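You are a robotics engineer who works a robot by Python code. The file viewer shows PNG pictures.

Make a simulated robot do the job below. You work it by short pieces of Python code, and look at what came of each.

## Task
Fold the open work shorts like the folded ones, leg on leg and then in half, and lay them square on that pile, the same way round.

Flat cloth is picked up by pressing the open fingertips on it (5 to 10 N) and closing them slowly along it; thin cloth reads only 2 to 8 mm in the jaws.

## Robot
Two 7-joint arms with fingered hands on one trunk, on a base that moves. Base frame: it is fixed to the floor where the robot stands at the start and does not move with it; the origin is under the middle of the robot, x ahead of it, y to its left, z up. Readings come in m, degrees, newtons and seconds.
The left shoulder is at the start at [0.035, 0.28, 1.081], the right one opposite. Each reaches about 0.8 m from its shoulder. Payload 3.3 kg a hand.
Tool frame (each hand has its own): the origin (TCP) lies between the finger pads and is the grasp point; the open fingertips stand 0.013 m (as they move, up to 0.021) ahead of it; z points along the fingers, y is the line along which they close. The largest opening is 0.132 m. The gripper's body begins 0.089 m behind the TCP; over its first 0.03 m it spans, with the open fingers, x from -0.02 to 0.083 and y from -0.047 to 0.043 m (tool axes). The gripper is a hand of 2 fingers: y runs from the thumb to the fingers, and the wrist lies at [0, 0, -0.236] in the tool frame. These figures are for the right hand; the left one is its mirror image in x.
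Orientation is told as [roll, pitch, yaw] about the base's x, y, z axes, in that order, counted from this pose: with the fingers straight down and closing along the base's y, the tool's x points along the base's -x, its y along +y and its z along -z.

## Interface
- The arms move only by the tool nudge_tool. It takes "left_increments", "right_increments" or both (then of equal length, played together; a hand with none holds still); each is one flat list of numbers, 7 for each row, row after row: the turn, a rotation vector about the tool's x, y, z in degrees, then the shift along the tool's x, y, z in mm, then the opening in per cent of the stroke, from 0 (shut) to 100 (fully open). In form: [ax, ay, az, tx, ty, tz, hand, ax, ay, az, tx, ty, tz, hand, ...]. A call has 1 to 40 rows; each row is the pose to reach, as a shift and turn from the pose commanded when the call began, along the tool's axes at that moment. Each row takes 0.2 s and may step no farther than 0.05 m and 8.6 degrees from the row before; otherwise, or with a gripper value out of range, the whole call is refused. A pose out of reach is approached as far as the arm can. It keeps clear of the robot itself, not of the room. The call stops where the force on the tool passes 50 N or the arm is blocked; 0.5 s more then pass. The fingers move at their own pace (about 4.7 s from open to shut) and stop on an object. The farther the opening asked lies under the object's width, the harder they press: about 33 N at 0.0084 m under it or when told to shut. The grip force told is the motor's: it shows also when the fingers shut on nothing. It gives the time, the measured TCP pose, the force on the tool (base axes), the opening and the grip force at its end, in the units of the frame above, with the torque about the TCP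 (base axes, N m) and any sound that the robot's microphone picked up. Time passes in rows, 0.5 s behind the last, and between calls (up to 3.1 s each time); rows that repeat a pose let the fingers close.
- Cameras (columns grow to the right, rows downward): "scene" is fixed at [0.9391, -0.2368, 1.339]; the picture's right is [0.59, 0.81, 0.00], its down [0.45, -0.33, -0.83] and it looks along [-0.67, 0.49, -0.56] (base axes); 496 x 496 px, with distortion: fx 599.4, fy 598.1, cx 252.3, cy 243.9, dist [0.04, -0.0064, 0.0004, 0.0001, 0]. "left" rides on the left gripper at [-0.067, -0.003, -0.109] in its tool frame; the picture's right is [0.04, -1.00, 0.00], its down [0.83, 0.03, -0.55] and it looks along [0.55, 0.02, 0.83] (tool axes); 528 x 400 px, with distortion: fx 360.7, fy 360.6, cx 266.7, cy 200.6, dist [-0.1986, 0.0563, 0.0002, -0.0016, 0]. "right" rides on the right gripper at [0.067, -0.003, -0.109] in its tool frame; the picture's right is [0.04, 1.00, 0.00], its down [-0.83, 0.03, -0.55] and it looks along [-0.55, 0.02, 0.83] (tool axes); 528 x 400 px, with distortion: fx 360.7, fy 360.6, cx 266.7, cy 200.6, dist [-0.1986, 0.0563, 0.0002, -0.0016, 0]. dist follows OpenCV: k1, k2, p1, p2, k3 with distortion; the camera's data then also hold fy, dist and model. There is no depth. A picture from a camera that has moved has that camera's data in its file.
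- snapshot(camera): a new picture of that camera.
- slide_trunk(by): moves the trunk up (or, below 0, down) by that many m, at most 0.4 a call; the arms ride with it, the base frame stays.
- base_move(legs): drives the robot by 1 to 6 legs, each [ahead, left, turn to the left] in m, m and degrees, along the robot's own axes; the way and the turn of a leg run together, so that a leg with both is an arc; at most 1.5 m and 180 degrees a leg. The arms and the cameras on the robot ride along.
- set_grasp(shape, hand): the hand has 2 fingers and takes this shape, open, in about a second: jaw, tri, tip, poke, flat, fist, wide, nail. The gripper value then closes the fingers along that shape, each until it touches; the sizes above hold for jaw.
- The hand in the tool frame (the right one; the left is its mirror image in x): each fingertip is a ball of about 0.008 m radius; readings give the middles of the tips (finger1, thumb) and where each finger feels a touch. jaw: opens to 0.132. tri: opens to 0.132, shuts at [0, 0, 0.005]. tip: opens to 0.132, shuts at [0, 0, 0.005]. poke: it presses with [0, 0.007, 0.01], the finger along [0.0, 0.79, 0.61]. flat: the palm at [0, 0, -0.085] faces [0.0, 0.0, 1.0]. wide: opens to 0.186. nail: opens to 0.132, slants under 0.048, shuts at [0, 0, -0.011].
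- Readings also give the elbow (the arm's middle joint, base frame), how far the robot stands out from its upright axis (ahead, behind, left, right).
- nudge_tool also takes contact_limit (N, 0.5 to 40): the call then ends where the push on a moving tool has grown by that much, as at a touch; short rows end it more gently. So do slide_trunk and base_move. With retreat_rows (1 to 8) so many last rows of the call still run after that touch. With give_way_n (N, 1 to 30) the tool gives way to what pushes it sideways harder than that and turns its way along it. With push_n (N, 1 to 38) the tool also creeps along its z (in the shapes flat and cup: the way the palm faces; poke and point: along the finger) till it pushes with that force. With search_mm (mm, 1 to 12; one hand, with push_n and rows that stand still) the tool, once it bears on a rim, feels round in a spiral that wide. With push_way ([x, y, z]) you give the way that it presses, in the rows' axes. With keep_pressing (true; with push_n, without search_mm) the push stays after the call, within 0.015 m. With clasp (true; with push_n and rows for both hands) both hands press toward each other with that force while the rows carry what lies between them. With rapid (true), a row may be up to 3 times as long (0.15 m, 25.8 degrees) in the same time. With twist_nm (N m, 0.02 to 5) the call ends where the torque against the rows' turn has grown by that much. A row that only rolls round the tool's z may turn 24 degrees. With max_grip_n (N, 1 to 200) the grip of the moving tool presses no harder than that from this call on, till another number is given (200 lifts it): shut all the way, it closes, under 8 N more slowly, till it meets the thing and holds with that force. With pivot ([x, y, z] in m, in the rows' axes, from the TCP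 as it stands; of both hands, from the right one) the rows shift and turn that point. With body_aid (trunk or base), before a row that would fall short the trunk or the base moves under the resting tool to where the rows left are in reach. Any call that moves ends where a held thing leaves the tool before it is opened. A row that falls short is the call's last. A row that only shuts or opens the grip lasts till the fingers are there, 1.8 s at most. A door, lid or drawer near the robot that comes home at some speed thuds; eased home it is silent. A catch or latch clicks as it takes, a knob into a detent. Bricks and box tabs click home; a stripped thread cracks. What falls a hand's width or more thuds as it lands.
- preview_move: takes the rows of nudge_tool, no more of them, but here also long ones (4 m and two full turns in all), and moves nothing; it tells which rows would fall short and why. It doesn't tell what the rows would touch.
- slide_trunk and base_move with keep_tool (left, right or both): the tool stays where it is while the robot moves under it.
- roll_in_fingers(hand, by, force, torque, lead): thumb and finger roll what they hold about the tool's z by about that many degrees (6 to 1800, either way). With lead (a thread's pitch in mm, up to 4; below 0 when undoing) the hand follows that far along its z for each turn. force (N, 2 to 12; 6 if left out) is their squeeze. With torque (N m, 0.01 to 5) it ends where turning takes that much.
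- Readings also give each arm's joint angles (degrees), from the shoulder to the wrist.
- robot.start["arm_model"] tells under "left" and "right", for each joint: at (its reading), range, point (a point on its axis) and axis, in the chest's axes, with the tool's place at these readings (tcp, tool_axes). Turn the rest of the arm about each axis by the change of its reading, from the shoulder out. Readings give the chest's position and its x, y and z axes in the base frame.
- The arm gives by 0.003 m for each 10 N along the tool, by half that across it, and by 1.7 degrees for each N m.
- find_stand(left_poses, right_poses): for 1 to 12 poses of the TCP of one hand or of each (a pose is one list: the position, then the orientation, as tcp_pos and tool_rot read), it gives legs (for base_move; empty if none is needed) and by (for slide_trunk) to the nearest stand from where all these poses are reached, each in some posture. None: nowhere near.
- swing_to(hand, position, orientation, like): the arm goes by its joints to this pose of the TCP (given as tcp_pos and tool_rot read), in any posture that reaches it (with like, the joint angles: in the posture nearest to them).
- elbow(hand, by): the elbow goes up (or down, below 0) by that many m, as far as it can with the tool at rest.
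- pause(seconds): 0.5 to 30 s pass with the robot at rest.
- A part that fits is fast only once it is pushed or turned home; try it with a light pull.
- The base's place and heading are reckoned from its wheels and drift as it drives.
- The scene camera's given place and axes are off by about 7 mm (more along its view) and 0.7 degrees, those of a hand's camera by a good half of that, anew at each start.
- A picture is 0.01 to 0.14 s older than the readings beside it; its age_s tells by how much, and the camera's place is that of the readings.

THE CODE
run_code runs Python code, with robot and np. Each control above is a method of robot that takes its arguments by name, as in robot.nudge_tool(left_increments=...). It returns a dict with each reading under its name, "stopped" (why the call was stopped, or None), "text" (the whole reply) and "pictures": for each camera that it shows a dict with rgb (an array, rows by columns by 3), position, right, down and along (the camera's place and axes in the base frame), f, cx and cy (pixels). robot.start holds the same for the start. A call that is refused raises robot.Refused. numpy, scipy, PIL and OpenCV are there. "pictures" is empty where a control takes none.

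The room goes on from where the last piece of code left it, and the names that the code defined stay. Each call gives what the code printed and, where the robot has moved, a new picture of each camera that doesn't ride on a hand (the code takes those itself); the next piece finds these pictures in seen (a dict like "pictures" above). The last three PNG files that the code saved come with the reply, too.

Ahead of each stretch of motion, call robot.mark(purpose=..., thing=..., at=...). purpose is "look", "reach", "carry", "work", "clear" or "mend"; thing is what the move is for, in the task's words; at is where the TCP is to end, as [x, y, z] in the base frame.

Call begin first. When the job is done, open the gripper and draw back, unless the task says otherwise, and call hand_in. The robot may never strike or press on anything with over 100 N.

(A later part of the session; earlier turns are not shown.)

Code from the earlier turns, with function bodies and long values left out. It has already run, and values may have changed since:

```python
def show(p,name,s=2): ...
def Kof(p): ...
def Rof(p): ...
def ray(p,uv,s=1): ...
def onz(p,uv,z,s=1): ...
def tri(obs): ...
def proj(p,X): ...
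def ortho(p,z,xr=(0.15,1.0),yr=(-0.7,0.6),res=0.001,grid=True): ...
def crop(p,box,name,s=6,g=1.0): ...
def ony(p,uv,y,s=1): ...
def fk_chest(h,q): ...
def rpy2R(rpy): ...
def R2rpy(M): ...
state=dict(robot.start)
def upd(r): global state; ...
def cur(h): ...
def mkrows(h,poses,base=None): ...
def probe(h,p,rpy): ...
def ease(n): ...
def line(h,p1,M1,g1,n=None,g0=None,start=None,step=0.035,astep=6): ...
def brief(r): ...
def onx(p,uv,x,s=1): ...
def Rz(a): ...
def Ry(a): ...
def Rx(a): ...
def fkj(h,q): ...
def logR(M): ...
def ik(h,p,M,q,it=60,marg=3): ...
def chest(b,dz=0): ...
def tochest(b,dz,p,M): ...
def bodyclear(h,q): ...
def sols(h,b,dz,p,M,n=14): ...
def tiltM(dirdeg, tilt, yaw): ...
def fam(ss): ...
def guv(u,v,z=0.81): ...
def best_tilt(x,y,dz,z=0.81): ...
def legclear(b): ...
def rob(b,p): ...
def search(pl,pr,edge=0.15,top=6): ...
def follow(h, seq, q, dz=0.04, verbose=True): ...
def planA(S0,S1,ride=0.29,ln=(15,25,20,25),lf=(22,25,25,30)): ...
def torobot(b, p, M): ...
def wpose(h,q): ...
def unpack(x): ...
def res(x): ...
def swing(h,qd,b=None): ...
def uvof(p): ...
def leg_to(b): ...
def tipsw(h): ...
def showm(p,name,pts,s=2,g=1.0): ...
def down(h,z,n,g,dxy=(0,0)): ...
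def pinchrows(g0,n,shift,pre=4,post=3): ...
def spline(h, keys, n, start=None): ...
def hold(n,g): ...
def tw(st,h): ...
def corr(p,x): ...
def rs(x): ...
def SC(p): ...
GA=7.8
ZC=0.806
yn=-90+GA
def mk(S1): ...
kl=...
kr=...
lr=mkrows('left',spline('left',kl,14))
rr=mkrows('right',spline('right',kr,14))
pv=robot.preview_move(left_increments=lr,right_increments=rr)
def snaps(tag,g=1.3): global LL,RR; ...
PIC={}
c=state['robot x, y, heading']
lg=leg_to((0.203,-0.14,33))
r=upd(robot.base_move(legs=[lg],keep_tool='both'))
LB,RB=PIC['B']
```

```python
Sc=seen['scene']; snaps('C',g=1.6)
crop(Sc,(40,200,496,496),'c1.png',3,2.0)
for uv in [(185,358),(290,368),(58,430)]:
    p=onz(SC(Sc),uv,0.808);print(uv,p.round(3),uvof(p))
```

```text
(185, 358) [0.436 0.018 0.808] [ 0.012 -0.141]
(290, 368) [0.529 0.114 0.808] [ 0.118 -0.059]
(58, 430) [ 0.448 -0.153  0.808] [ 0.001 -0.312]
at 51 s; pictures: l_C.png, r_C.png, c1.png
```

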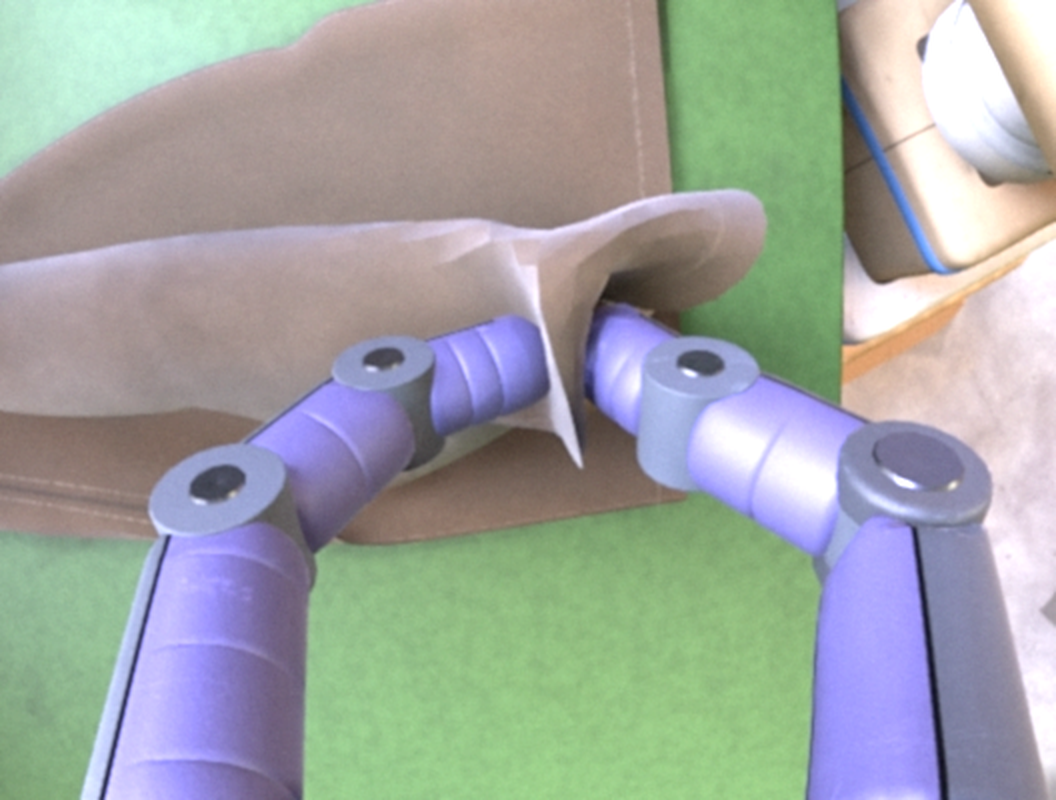

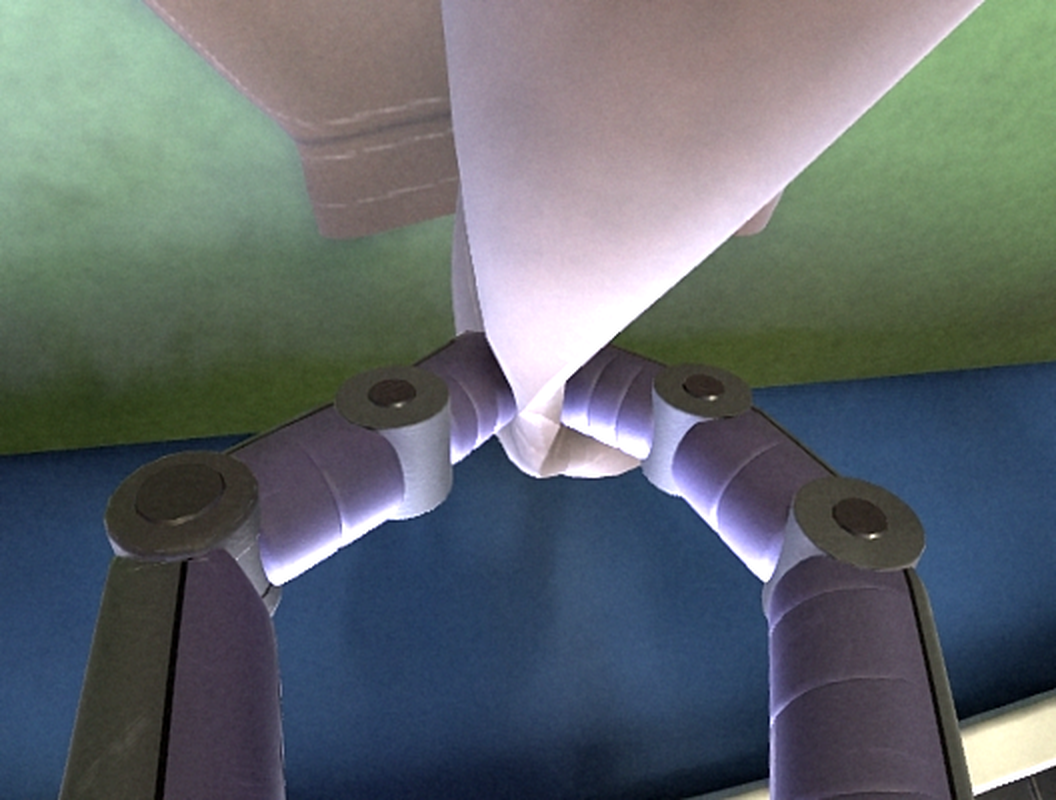

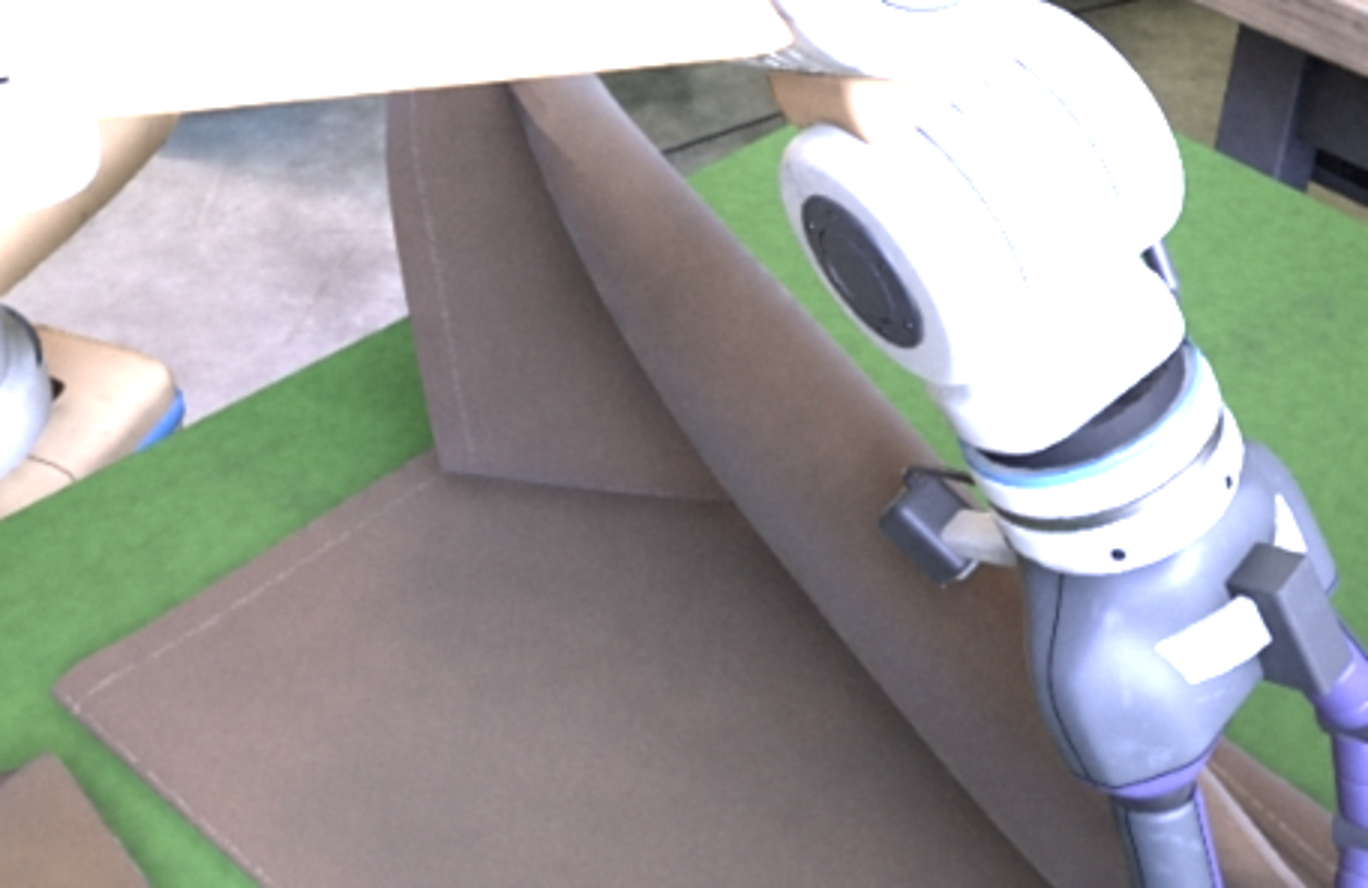

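```python
kl=[(guv(0.075,0.01,ZC+0.238),tiltM(yn,0,yn),0)]
kr=[(guv(0.41,-0.05,ZC+0.11),tiltM(45,44,GA+4),0)]
lr=mkrows('left',spline('left',kl,9));rr=mkrows('right',spline('right',kr,9))
pv=robot.preview_move(left_increments=lr,right_increments=rr); print(pv['text'])
if 'every row' in pv['text']:
    robot.mark(purpose='mend',thing='left leg: hang its inner corner over the right leg\'s',at=[float(v) for v in kl[0][0]])
    r=upd(robot.nudge_tool(left_increments=lr,right_increments=rr)); brief(r)
    snaps('D',g=1.5)
```

```text
every row is in reach
left fingertips at the last pose, as now bent (base frame): [[0.483, 0.176, 1.044], [0.467, 0.173, 1.042]]
right fingertips at the last pose, as now bent (base frame): [[0.816, 0.171, 0.917], [0.821, 0.154, 0.911]]
stopped: None
left ('tcp_pos', [0.4786, 0.1742, 1.0429]) ('tool_rot', [-0.2, -0.1, -82.0]) ('force', [0.6, 0.0, -0.7]) ('finger_gap', 0.0146) ('finger_force', 32.7) ('joint angles', [144.4, 1.8, -121.6, 82.6, -69.6, 54.5, 141.2])
right ('tcp_pos', [0.8177, 0.1608, 0.9164]) ('tool_rot', [27.9, -35.7, 2.9]) ('force', [-0.7, 0.4, -1.5]) ('finger_gap', 0.0119) ('finger_force', 14.6) ('joint angles', [103.9, 0.5, -111.6, 51.9, -46.4, -8.1, 76.1])
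base [0.2042, -0.1428, 32.7] chest [0.218, -0.1319, 1.1209] [0.8405, 0.5389, -0.0554] clock 54.3
at 55 s; pictures: scene, l_D.png, r_D.png
```

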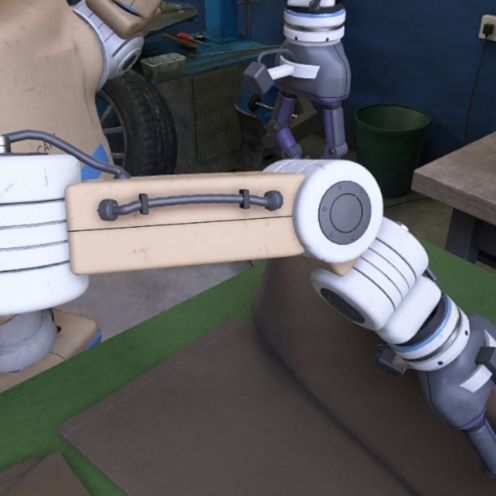

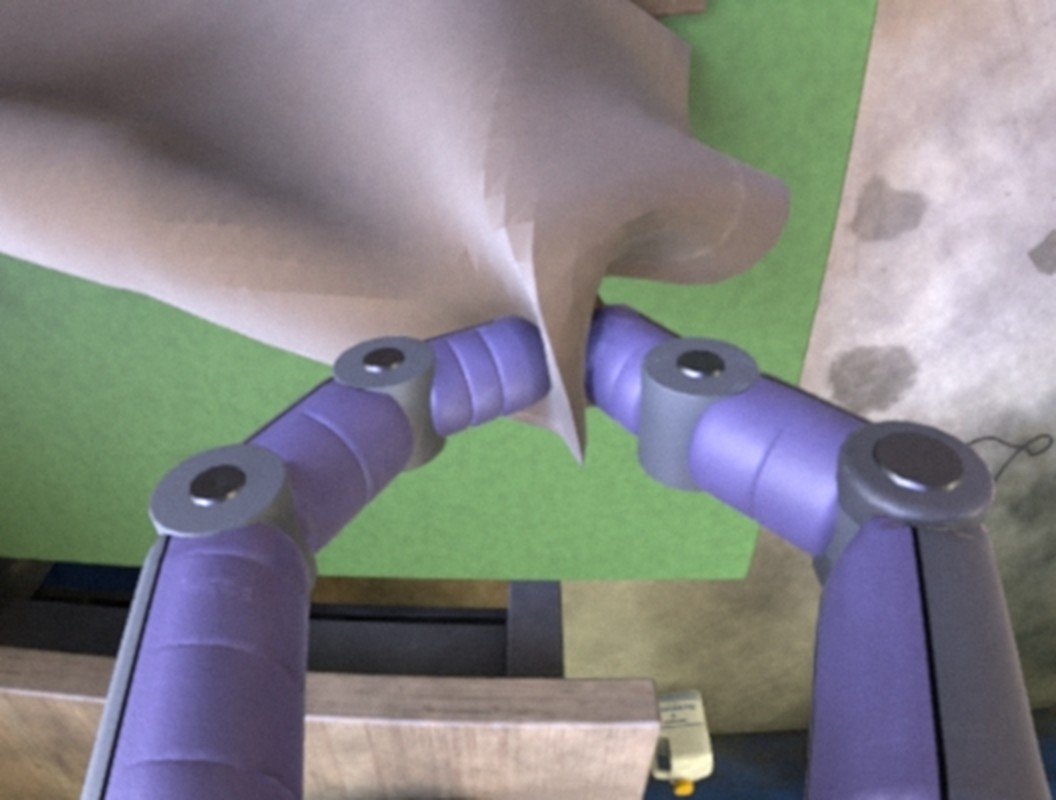

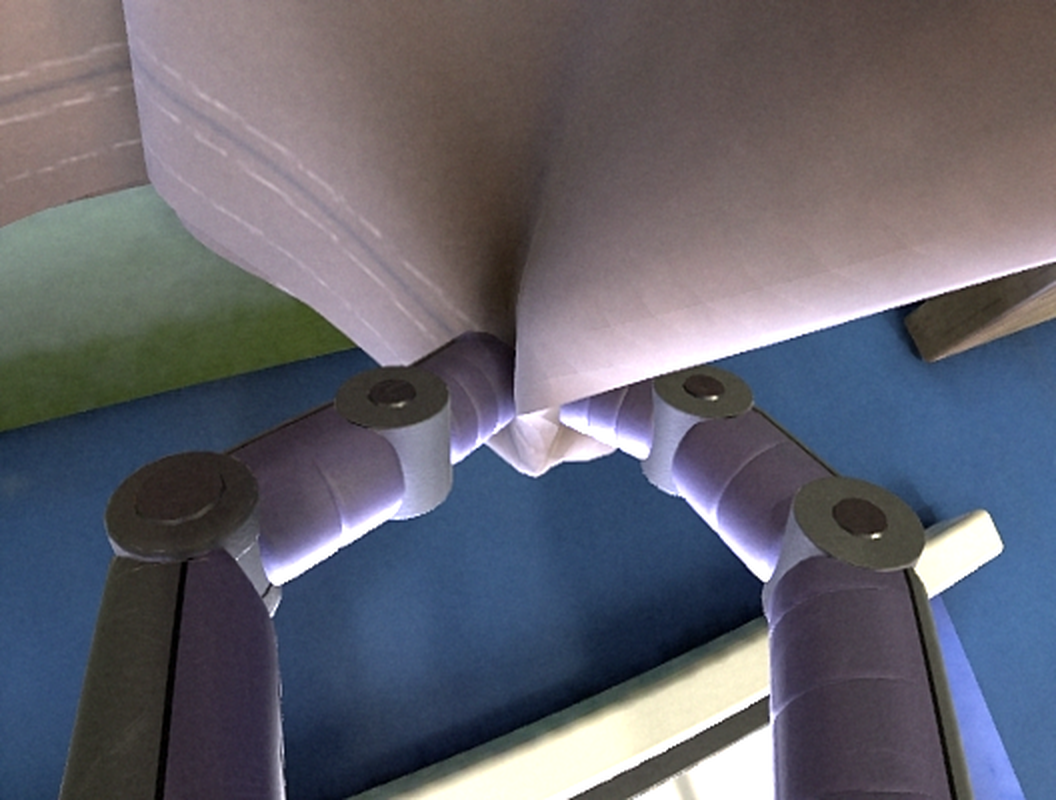

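```python
Sd=seen['scene'];LD,RD=PIC['D']
for uv in [(705,12),(690,45),(690,135)]:
    for z in (0.808,0.85,0.9):
        p=onz(LD,uv,z,2);print(uv,z,p.round(3),uvof(p))
crop(Sd,(200,230,496,496),'c1.png',4,2.0)
crop(LD,(270,0,420,150),'c2.png',6,1.5)
```

```text
(705, 12) 0.808 [0.407 0.119 0.808] [-0.003 -0.037]
(705, 12) 0.85 [0.416 0.118 0.85 ] [ 0.006 -0.039]
(705, 12) 0.9 [0.428 0.116 0.9  ] [ 0.017 -0.043]
(690, 45) 0.808 [0.411 0.135 0.808] [ 0.003 -0.022]
(690, 45) 0.85 [0.42  0.131 0.85 ] [ 0.012 -0.027]
(690, 45) 0.9 [0.431 0.127 0.9  ] [ 0.022 -0.032]
(690, 135) 0.808 [0.403 0.176 0.808] [0.001 0.02 ]
(690, 135) 0.85 [0.413 0.167 0.85 ] [0.01 0.01]
(690, 135) 0.9 [0.425 0.157 0.9  ] [ 0.021 -0.002]
at 55 s; pictures: c1.png, c2.png
```

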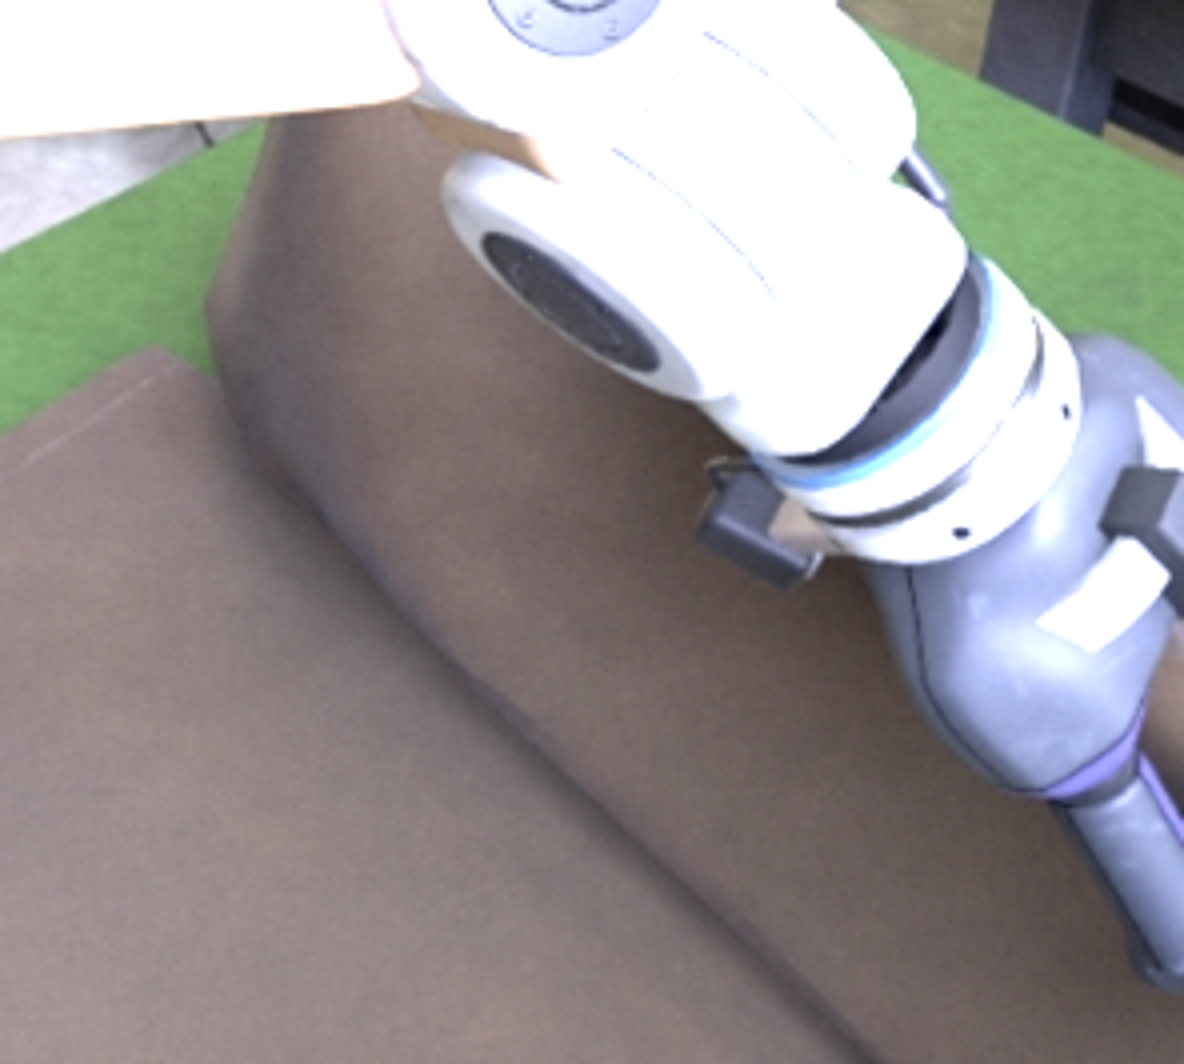

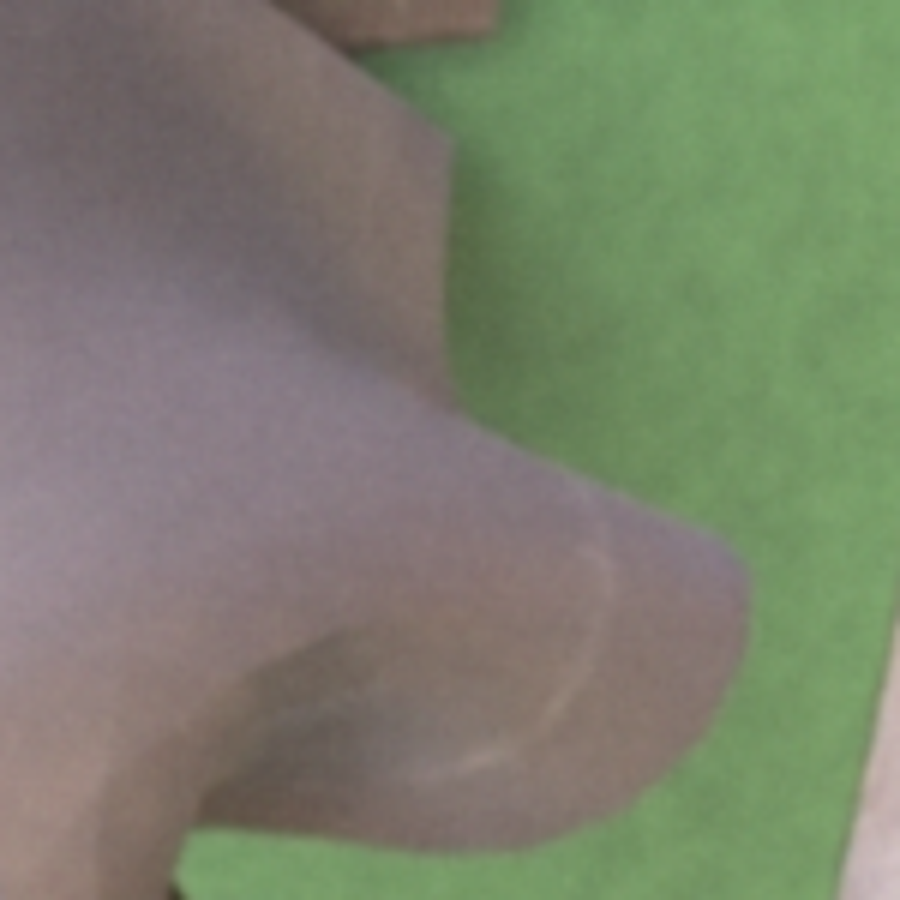

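```python
LC,RC=PIC['C']
X,e=tri([ray(SC(Sd),(252,305)),ray(LD,(690,45),2)]);print('corner',X.round(3),uvof(X),e)
crop(Sc,(430,420,496,496),'c1.png',12,2.2)
crop(LC,(0,190,200,290),'c2.png',6,1.6)
for uv in [(130,60),(150,182),(190,230),(0,225),(60,205)]:
    for z in (0.808,0.83): p=onz(RD,uv,z,2);print(uv,z,p.round(3),uvof(p))
for uv in [(740,237),(765,228),(785,190)]:
    for z in (0.808,0.83): p=onz(RC,uv,z,2);print('C fold',uv,z,p.round(3),uvof(p))
```

```text
corner [0.416 0.135 0.825] [ 0.009 -0.022] [np.float64(0.002729568449328399), np.float64(0.0027295684493282265)]
(130, 60) 0.808 [0.841 0.105 0.808] [ 0.426 -0.109]
(130, 60) 0.83 [0.822 0.105 0.83 ] [ 0.406 -0.107]
(150, 182) 0.808 [0.887 0.107 0.808] [ 0.471 -0.114]
(150, 182) 0.83 [0.86  0.106 0.83 ] [ 0.445 -0.111]
(190, 230) 0.808 [0.913 0.117 0.808] [ 0.498 -0.107]
(190, 230) 0.83 [0.882 0.115 0.83 ] [ 0.468 -0.106]
(0, 225) 0.808 [0.897 0.064 0.808] [ 0.475 -0.158]
(0, 225) 0.83 [0.869 0.069 0.83 ] [ 0.448 -0.149]
(60, 205) 0.808 [0.892 0.081 0.808] [ 0.472 -0.14 ]
(60, 205) 0.83 [0.865 0.084 0.83 ] [ 0.446 -0.134]
C fold (740, 237) 0.808 [0.901 0.19  0.808] [ 0.496 -0.034]
C fold (740, 237) 0.83 [0.878 0.17  0.83 ] [ 0.47 -0.05]
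C fold (765, 228) 0.808 [0.895 0.198 0.808] [ 0.492 -0.025]
C fold (765, 228) 0.83 [0.873 0.177 0.83 ] [ 0.467 -0.042]
C fold (785, 190) 0.808 [0.875 0.196 0.808] [ 0.471 -0.024]
C fold (785, 190) 0.83 [0.855 0.176 0.83 ] [ 0.449 -0.042]
at 55 s; pictures: c1.png, c2.png
```

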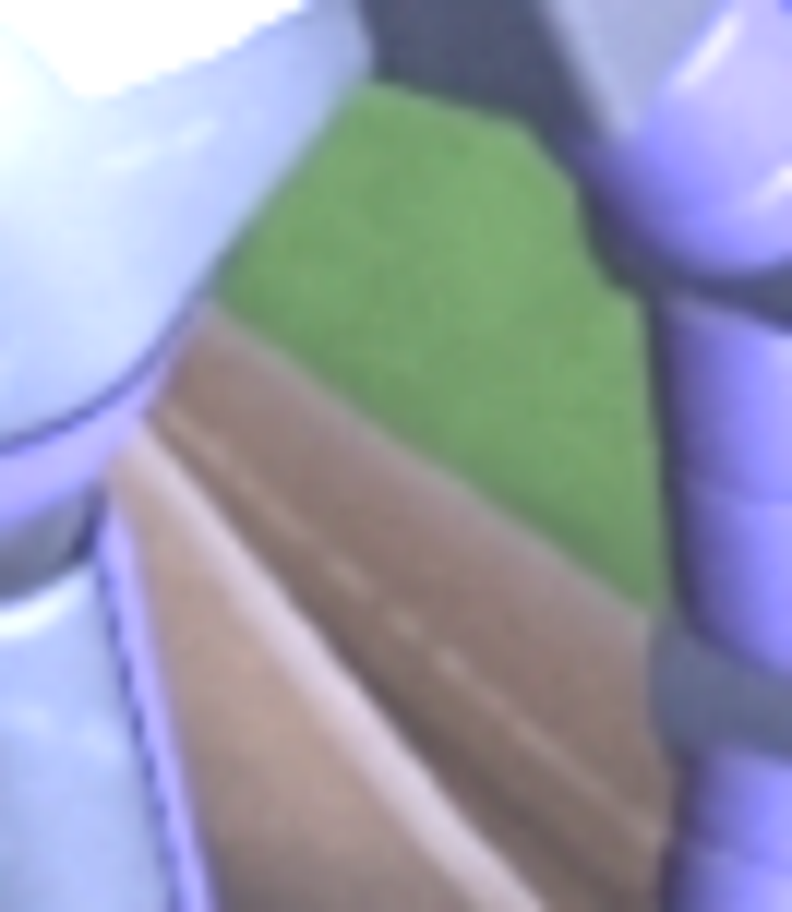

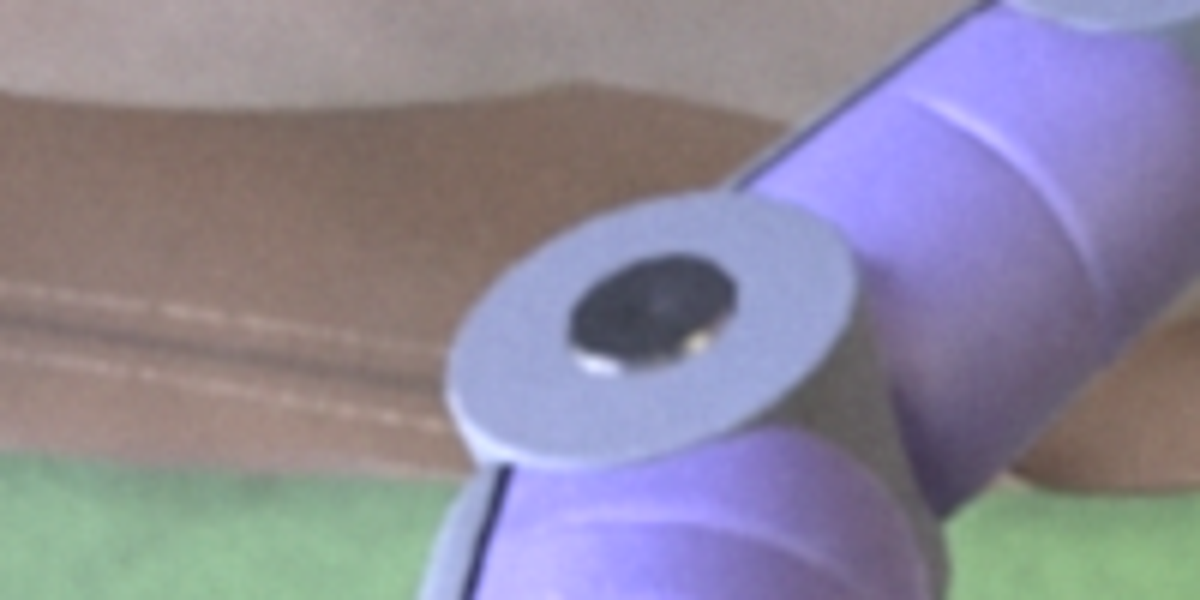

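```python
c=state['robot x, y, heading']
robot.mark(purpose='mend',thing='left leg: draw the fold back to the centre seam',at=[0.803,0.30,0.916])
r=upd(robot.base_move(legs=[leg_to((c[0]-0.013,c[1]+0.14,c[2]))])); brief(r); print(uvof(cur('left')[0]),uvof(cur('right')[0]))
snaps('E',g=1.4)
```

```text
stopped: None
left ('tcp_pos', [0.4668, 0.3153, 1.0432]) ('tool_rot', [-0.2, -0.1, -82.1]) ('force', [0.6, -0.2, -0.8]) ('finger_gap', 0.0146) ('finger_force', 32.8) ('joint angles', [144.4, 1.9, -121.7, 82.6, -69.6, 54.6, 141.2])
right ('tcp_pos', [0.806, 0.301, 0.916]) ('tool_rot', [27.9, -35.7, 2.8]) ('force', [-0.6, 0.4, -1.7]) ('finger_gap', 0.0119) ('finger_force', 14.8) ('joint angles', [103.9, 0.5, -111.6, 51.9, -46.3, -8.2, 76.1])
base [0.1911, -0.0017, 32.9] chest [0.2058, 0.0092, 1.1209] [0.8414, 0.5376, -0.0553] clock 56.9
[0.083 0.149] [0.417 0.089]
at 57 s; pictures: scene, l_E.png, r_E.png
```

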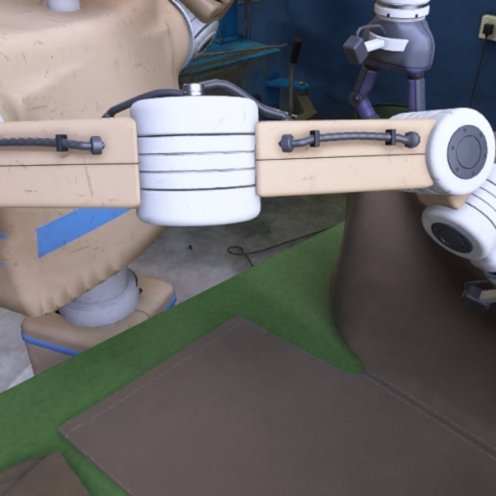

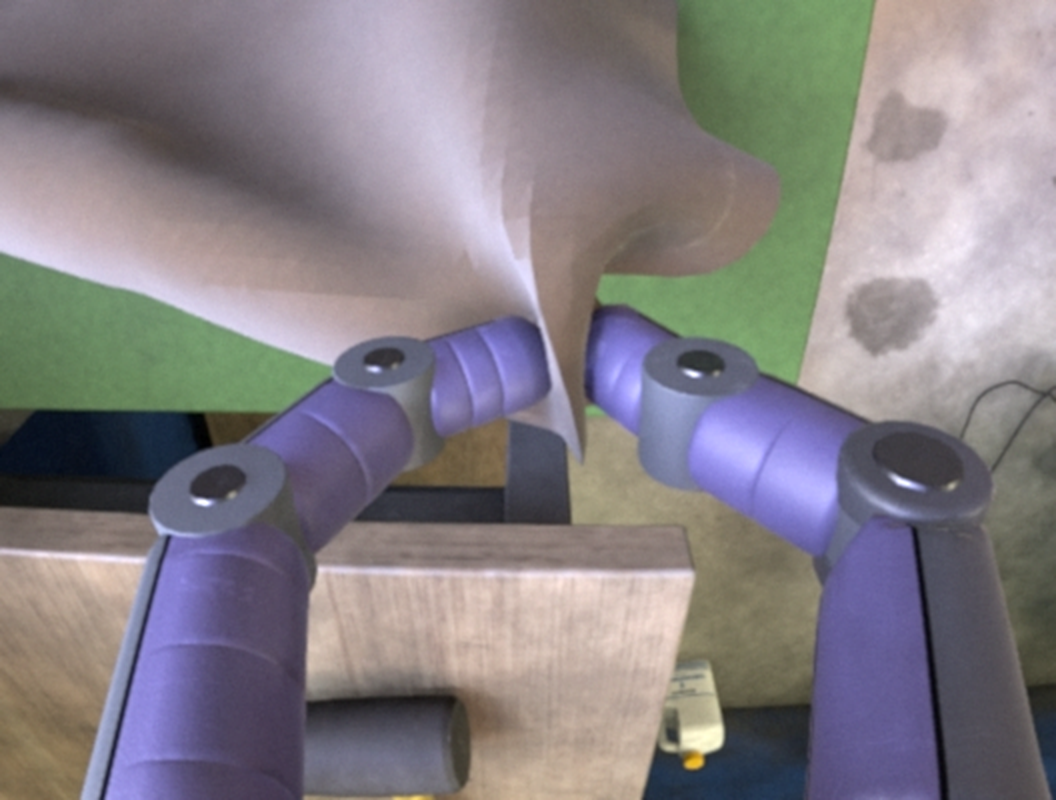

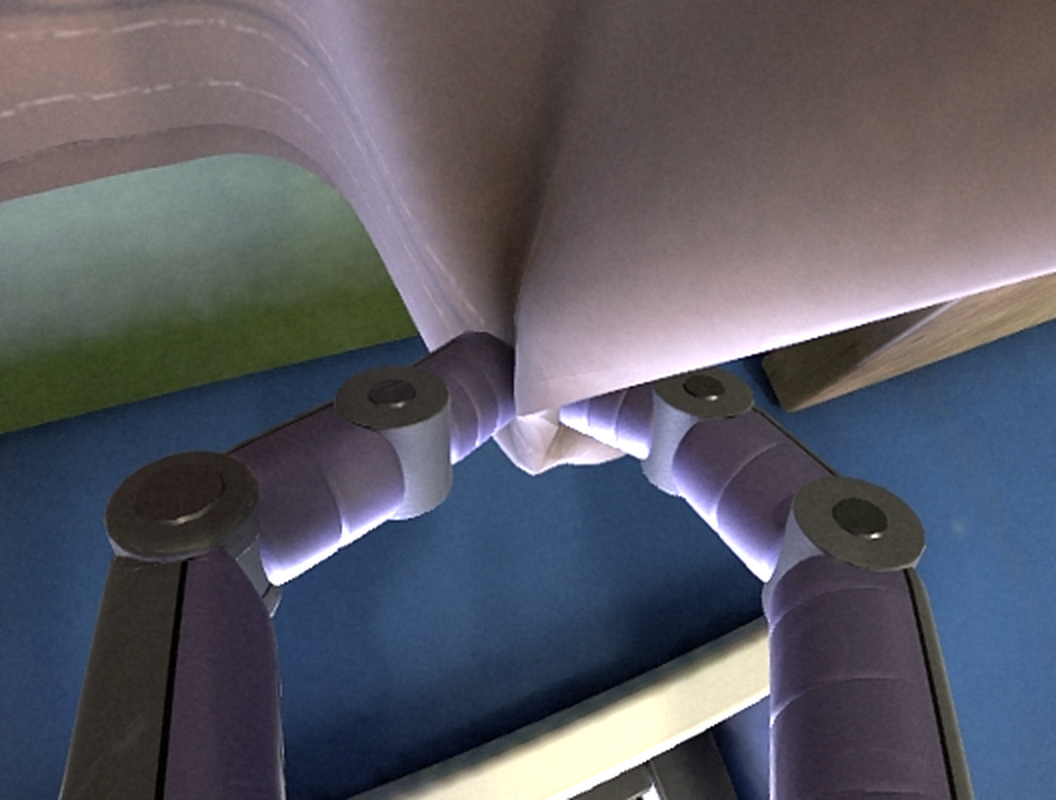

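```python
c=state['robot x, y, heading']
robot.mark(purpose='work',thing='lay the left leg down on the right leg',at=[float(v) for v in guv(0.417,-0.112,0.851)])
r=upd(robot.base_move(legs=[leg_to((c[0]+0.012,c[1]-0.115,c[2]))])); brief(r); print(uvof(cur('left')[0]),uvof(cur('right')[0]))
kl=[(guv(0.078,0.0,ZC+0.215),tiltM(yn,0,yn),0),(guv(0.076,-0.06,ZC+0.165),tiltM(yn,0,yn),0),(guv(0.075,-0.135,ZC+0.105),tiltM(yn,4,yn),0)]
kr=[(guv(0.415,-0.04,ZC+0.098),tiltM(47,44,GA+4),0),(guv(0.416,-0.075,ZC+0.072),tiltM(50,45,GA+4),0),(guv(0.417,-0.11,ZC+0.046),tiltM(53,46,GA+4),0)]
lr=mkrows('left',spline('left',kl,14));rr=mkrows('right',spline('right',kr,14))
pv=robot.preview_move(left_increments=lr,right_increments=rr); print(pv['text'])
if 'every row' in pv['text']:
    r=upd(robot.nudge_tool(left_increments=lr,right_increments=rr)); brief(r)
snaps('F',g=1.4)
```

```text
stopped: None
left ('tcp_pos', [0.4784, 0.2, 1.043]) ('tool_rot', [-0.2, -0.1, -82.1]) ('force', [0.5, 0.0, -0.6]) ('finger_gap', 0.0146) ('finger_force', 33.3) ('joint angles', [144.4, 1.8, -121.7, 82.6, -69.6, 54.6, 141.1])
right ('tcp_pos', [0.8177, 0.1857, 0.9159]) ('tool_rot', [27.9, -35.7, 2.8]) ('force', [-0.7, 0.5, -1.6]) ('finger_gap', 0.0119) ('finger_force', 14.5) ('joint angles', [103.9, 0.5, -111.6, 51.8, -46.3, -8.1, 76.1])
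base [0.2028, -0.1131, 32.4] chest [0.2175, -0.1064, 1.1209] [0.8411, 0.538, -0.0555] clock 59.5
[0.079 0.034] [ 0.413 -0.027]
every row is in reach
left fingertips at the last pose, as now bent (base frame): [[0.502, 0.033, 0.911], [0.485, 0.031, 0.909]]
right fingertips at the last pose, as now bent (base frame): [[0.831, 0.113, 0.854], [0.836, 0.098, 0.847]]
stopped: None
left ('tcp_pos', [0.4975, 0.0328, 0.9114]) ('tool_rot', [0.1, -4.0, -82.2]) ('force', [0.0, -0.1, -0.3]) ('finger_gap', 0.0145) ('finger_force', 33.3) ('joint angles', [123.4, -12.7, -104.6, 87.5, -64.8, 31.0, 169.5])
right ('tcp_pos', [0.8329, 0.1035, 0.8523]) ('tool_rot', [34.4, -32.6, 1.4]) ('force', [-0.6, 0.6, -1.7]) ('finger_gap', 0.0119) ('finger_force', 15.3) ('joint angles', [97.5, 23.4, -112.0, 76.1, -32.2, -16.2, 71.4])
base [0.2028, -0.1129, 32.4] chest [0.218, -0.1076, 1.1212] [0.8411, 0.5381, -0.0552] clock 63.8
at 64 s; pictures: scene, l_F.png, r_F.png
```

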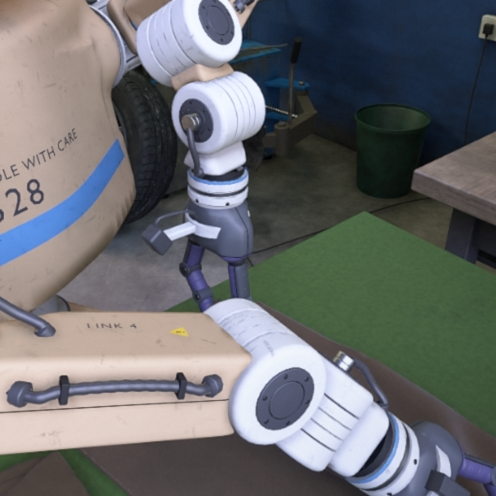

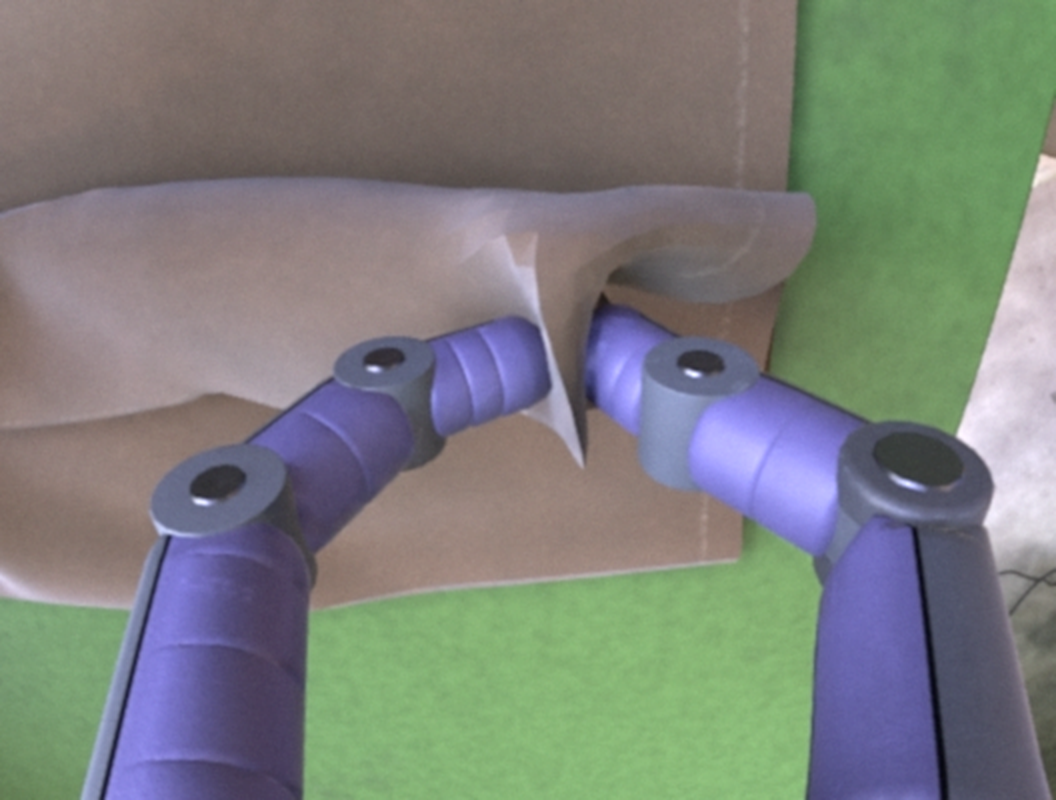

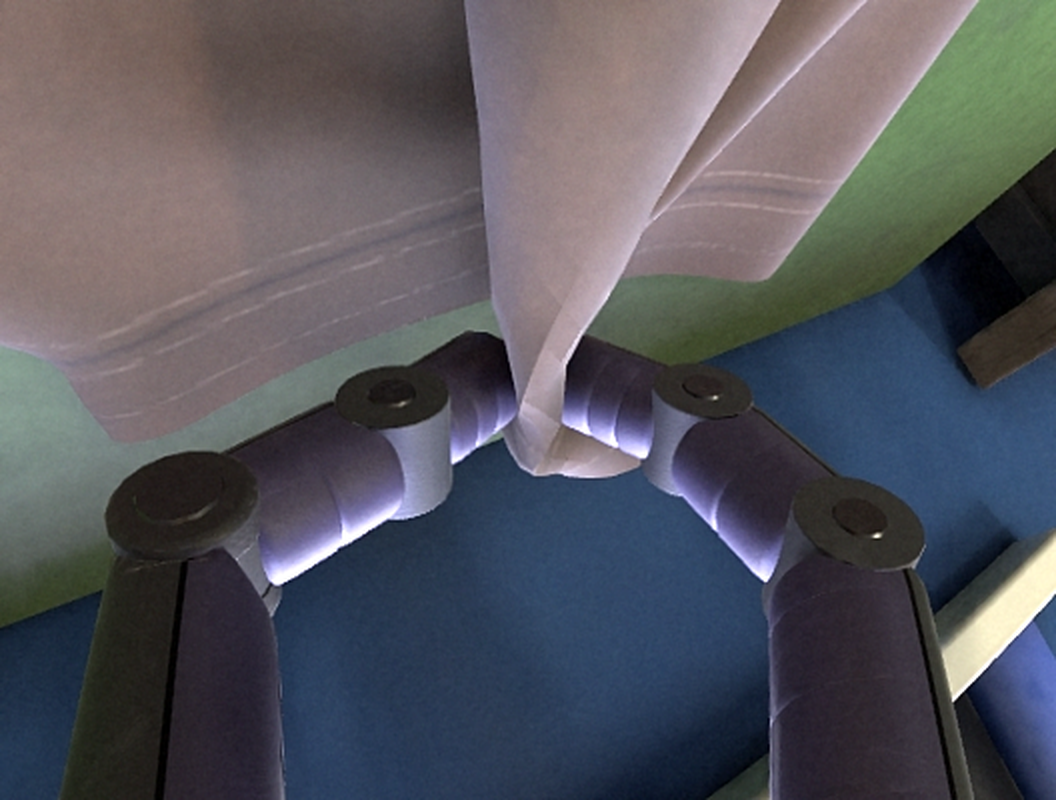

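```python
LF,RF=PIC['F'];Sf=seen['scene']
for nm,p_,uv in [('inner corner',LF,(739,561)),('inner edge',LF,(330,606)),('fold',LF,(60,603)),('bottom hem',LF,(797,20)),('top hem',LF,(772,355)),('wb fold top',RF,(772,278)),('wb fold seam',RF,(825,196)),('fold',RF,(978,3)),('bottom wb corner',RF,(115,441)),('bottom seam corner',RF,(62,368)),('bottom wb top',RF,(490,300))]:
    print(nm,[ (uvof(onz(p_,uv,z,2))) for z in (0.808,0.82,0.83)])
for uv in [(390,372),(440,400),(490,437)]: print(uv,[ (uvof(onz(SC(Sf),uv,z))) for z in (0.808,0.82,0.83)])
crop(Sf,(300,320,496,496),'c1.png',5,2.0)
```

```text
inner corner [array([-0.002,  0.006]), array([ 0.002, -0.006]), array([ 0.006, -0.015])]
inner edge [array([0.169, 0.025]), array([0.164, 0.013]), array([0.159, 0.003])]
fold [array([0.303, 0.028]), array([0.29 , 0.016]), array([0.28 , 0.006])]
bottom hem [array([-0.001, -0.193]), array([ 0.003, -0.193]), array([ 0.006, -0.193])]
top hem [array([-0.003, -0.087]), array([ 0.001, -0.093]), array([ 0.004, -0.098])]
wb fold top [array([0.529, 0.068]), array([0.497, 0.035]), array([0.47 , 0.007])]
wb fold seam [array([0.467, 0.051]), array([0.444, 0.02 ]), array([ 0.424, -0.006])]
fold [array([0.38 , 0.043]), array([0.369, 0.013]), array([ 0.36 , -0.011])]
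bottom wb corner [array([ 0.479, -0.188]), array([ 0.454, -0.184]), array([ 0.433, -0.181])]
bottom seam corner [array([ 0.44 , -0.188]), array([ 0.42 , -0.184]), array([ 0.404, -0.181])]
bottom wb top [array([ 0.471, -0.085]), array([ 0.447, -0.096]), array([ 0.427, -0.106])]
(390, 372) [array([0.209, 0.024]), array([0.215, 0.013]), array([0.22 , 0.004])]
(440, 400) [array([0.275, 0.028]), array([0.28 , 0.017]), array([0.284, 0.008])]
(490, 437) [array([0.341, 0.02 ]), array([0.344, 0.009]), array([0.346, 0.   ])]
at 64 s; pictures: c1.png
```

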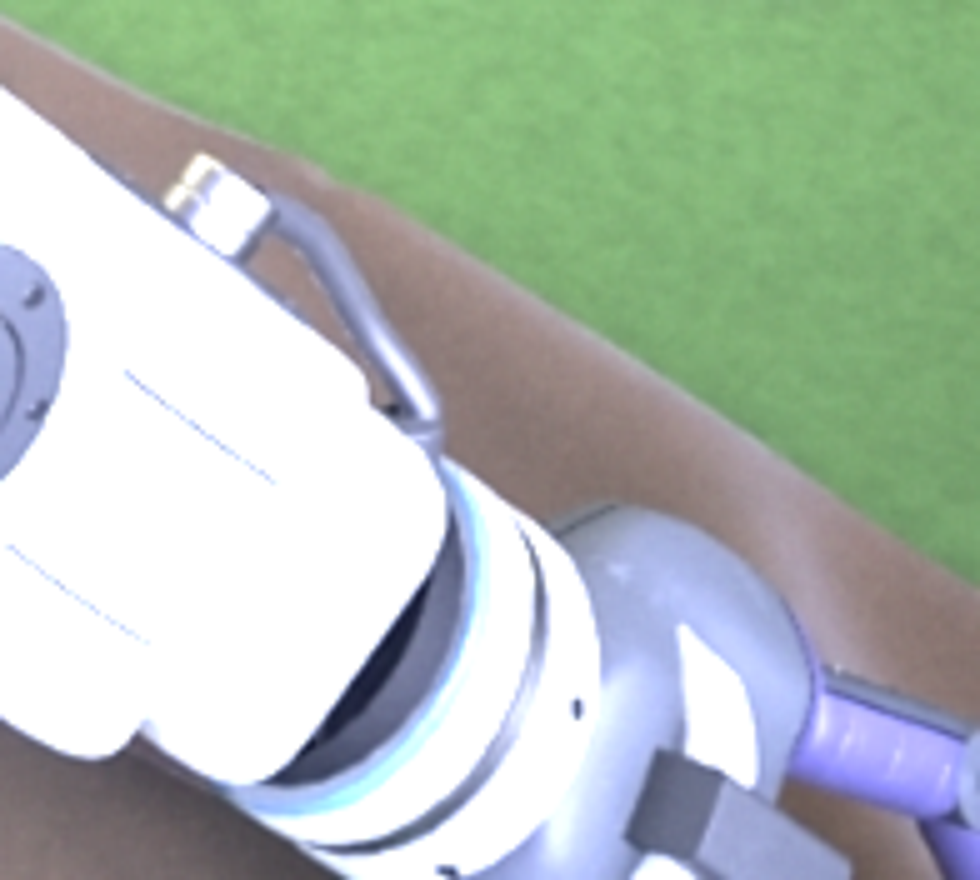

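```python
p,M=cur('right')
k=[(p+[0,-0.003,0.003],M,8),(p+[0,-0.006,0.006],M,16),(p+[0,-0.009,0.008],M,24),(p+[0,-0.013,0.010],M,32),(p+[0,-0.018,0.012],M,36),(p+[-0.002,-0.026,0.014],M,40)]
k+=spline('right',[(p+[-0.015,-0.06,0.028],M,50),(p+[-0.05,-0.11,0.07],tiltM(50,35,GA+15),60),(np.array([0.72,-0.09,0.99]),tiltM(25,15,35),70)],12,start=(k[-1][0],M))
rr=mkrows('right',k)
pv=robot.preview_move(right_increments=rr); print(pv['text'])
if 'every row' in pv['text']:
    robot.mark(purpose='clear',thing='waist corner of the left leg',at=[0.72,-0.09,0.99])
    r=upd(robot.nudge_tool(right_increments=rr)); brief(r)
    snaps('G',g=1.4)
```

```text
every row is in reach
right fingertips at the last pose, as now bent (base frame): [[0.715, -0.082, 0.986], [0.725, -0.097, 0.988]]
stopped: None
left ('tcp_pos', [0.4977, 0.0326, 0.9112]) ('tool_rot', [0.1, -4.0, -82.2]) ('force', [0.2, 0.0, -0.4]) ('finger_gap', 0.0145) ('finger_force', 33.0) ('joint angles', [123.4, -12.7, -104.7, 87.3, -64.7, 31.1, 169.4])
right ('tcp_pos', [0.7198, -0.0896, 0.99]) ('tool_rot', [-2.8, -14.9, 35.5]) ('force', [0.1, 0.2, -0.4]) ('finger_gap', 0.0907) ('finger_force', 0.1) ('joint angles', [138.1, 29.0, -118.9, 104.9, -72.6, 21.0, 69.4])
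base [0.2028, -0.1129, 32.4] chest [0.2178, -0.1082, 1.121] [0.8411, 0.5381, -0.0548] clock 67.9
at 68 s; pictures: scene, l_G.png, r_G.png
```

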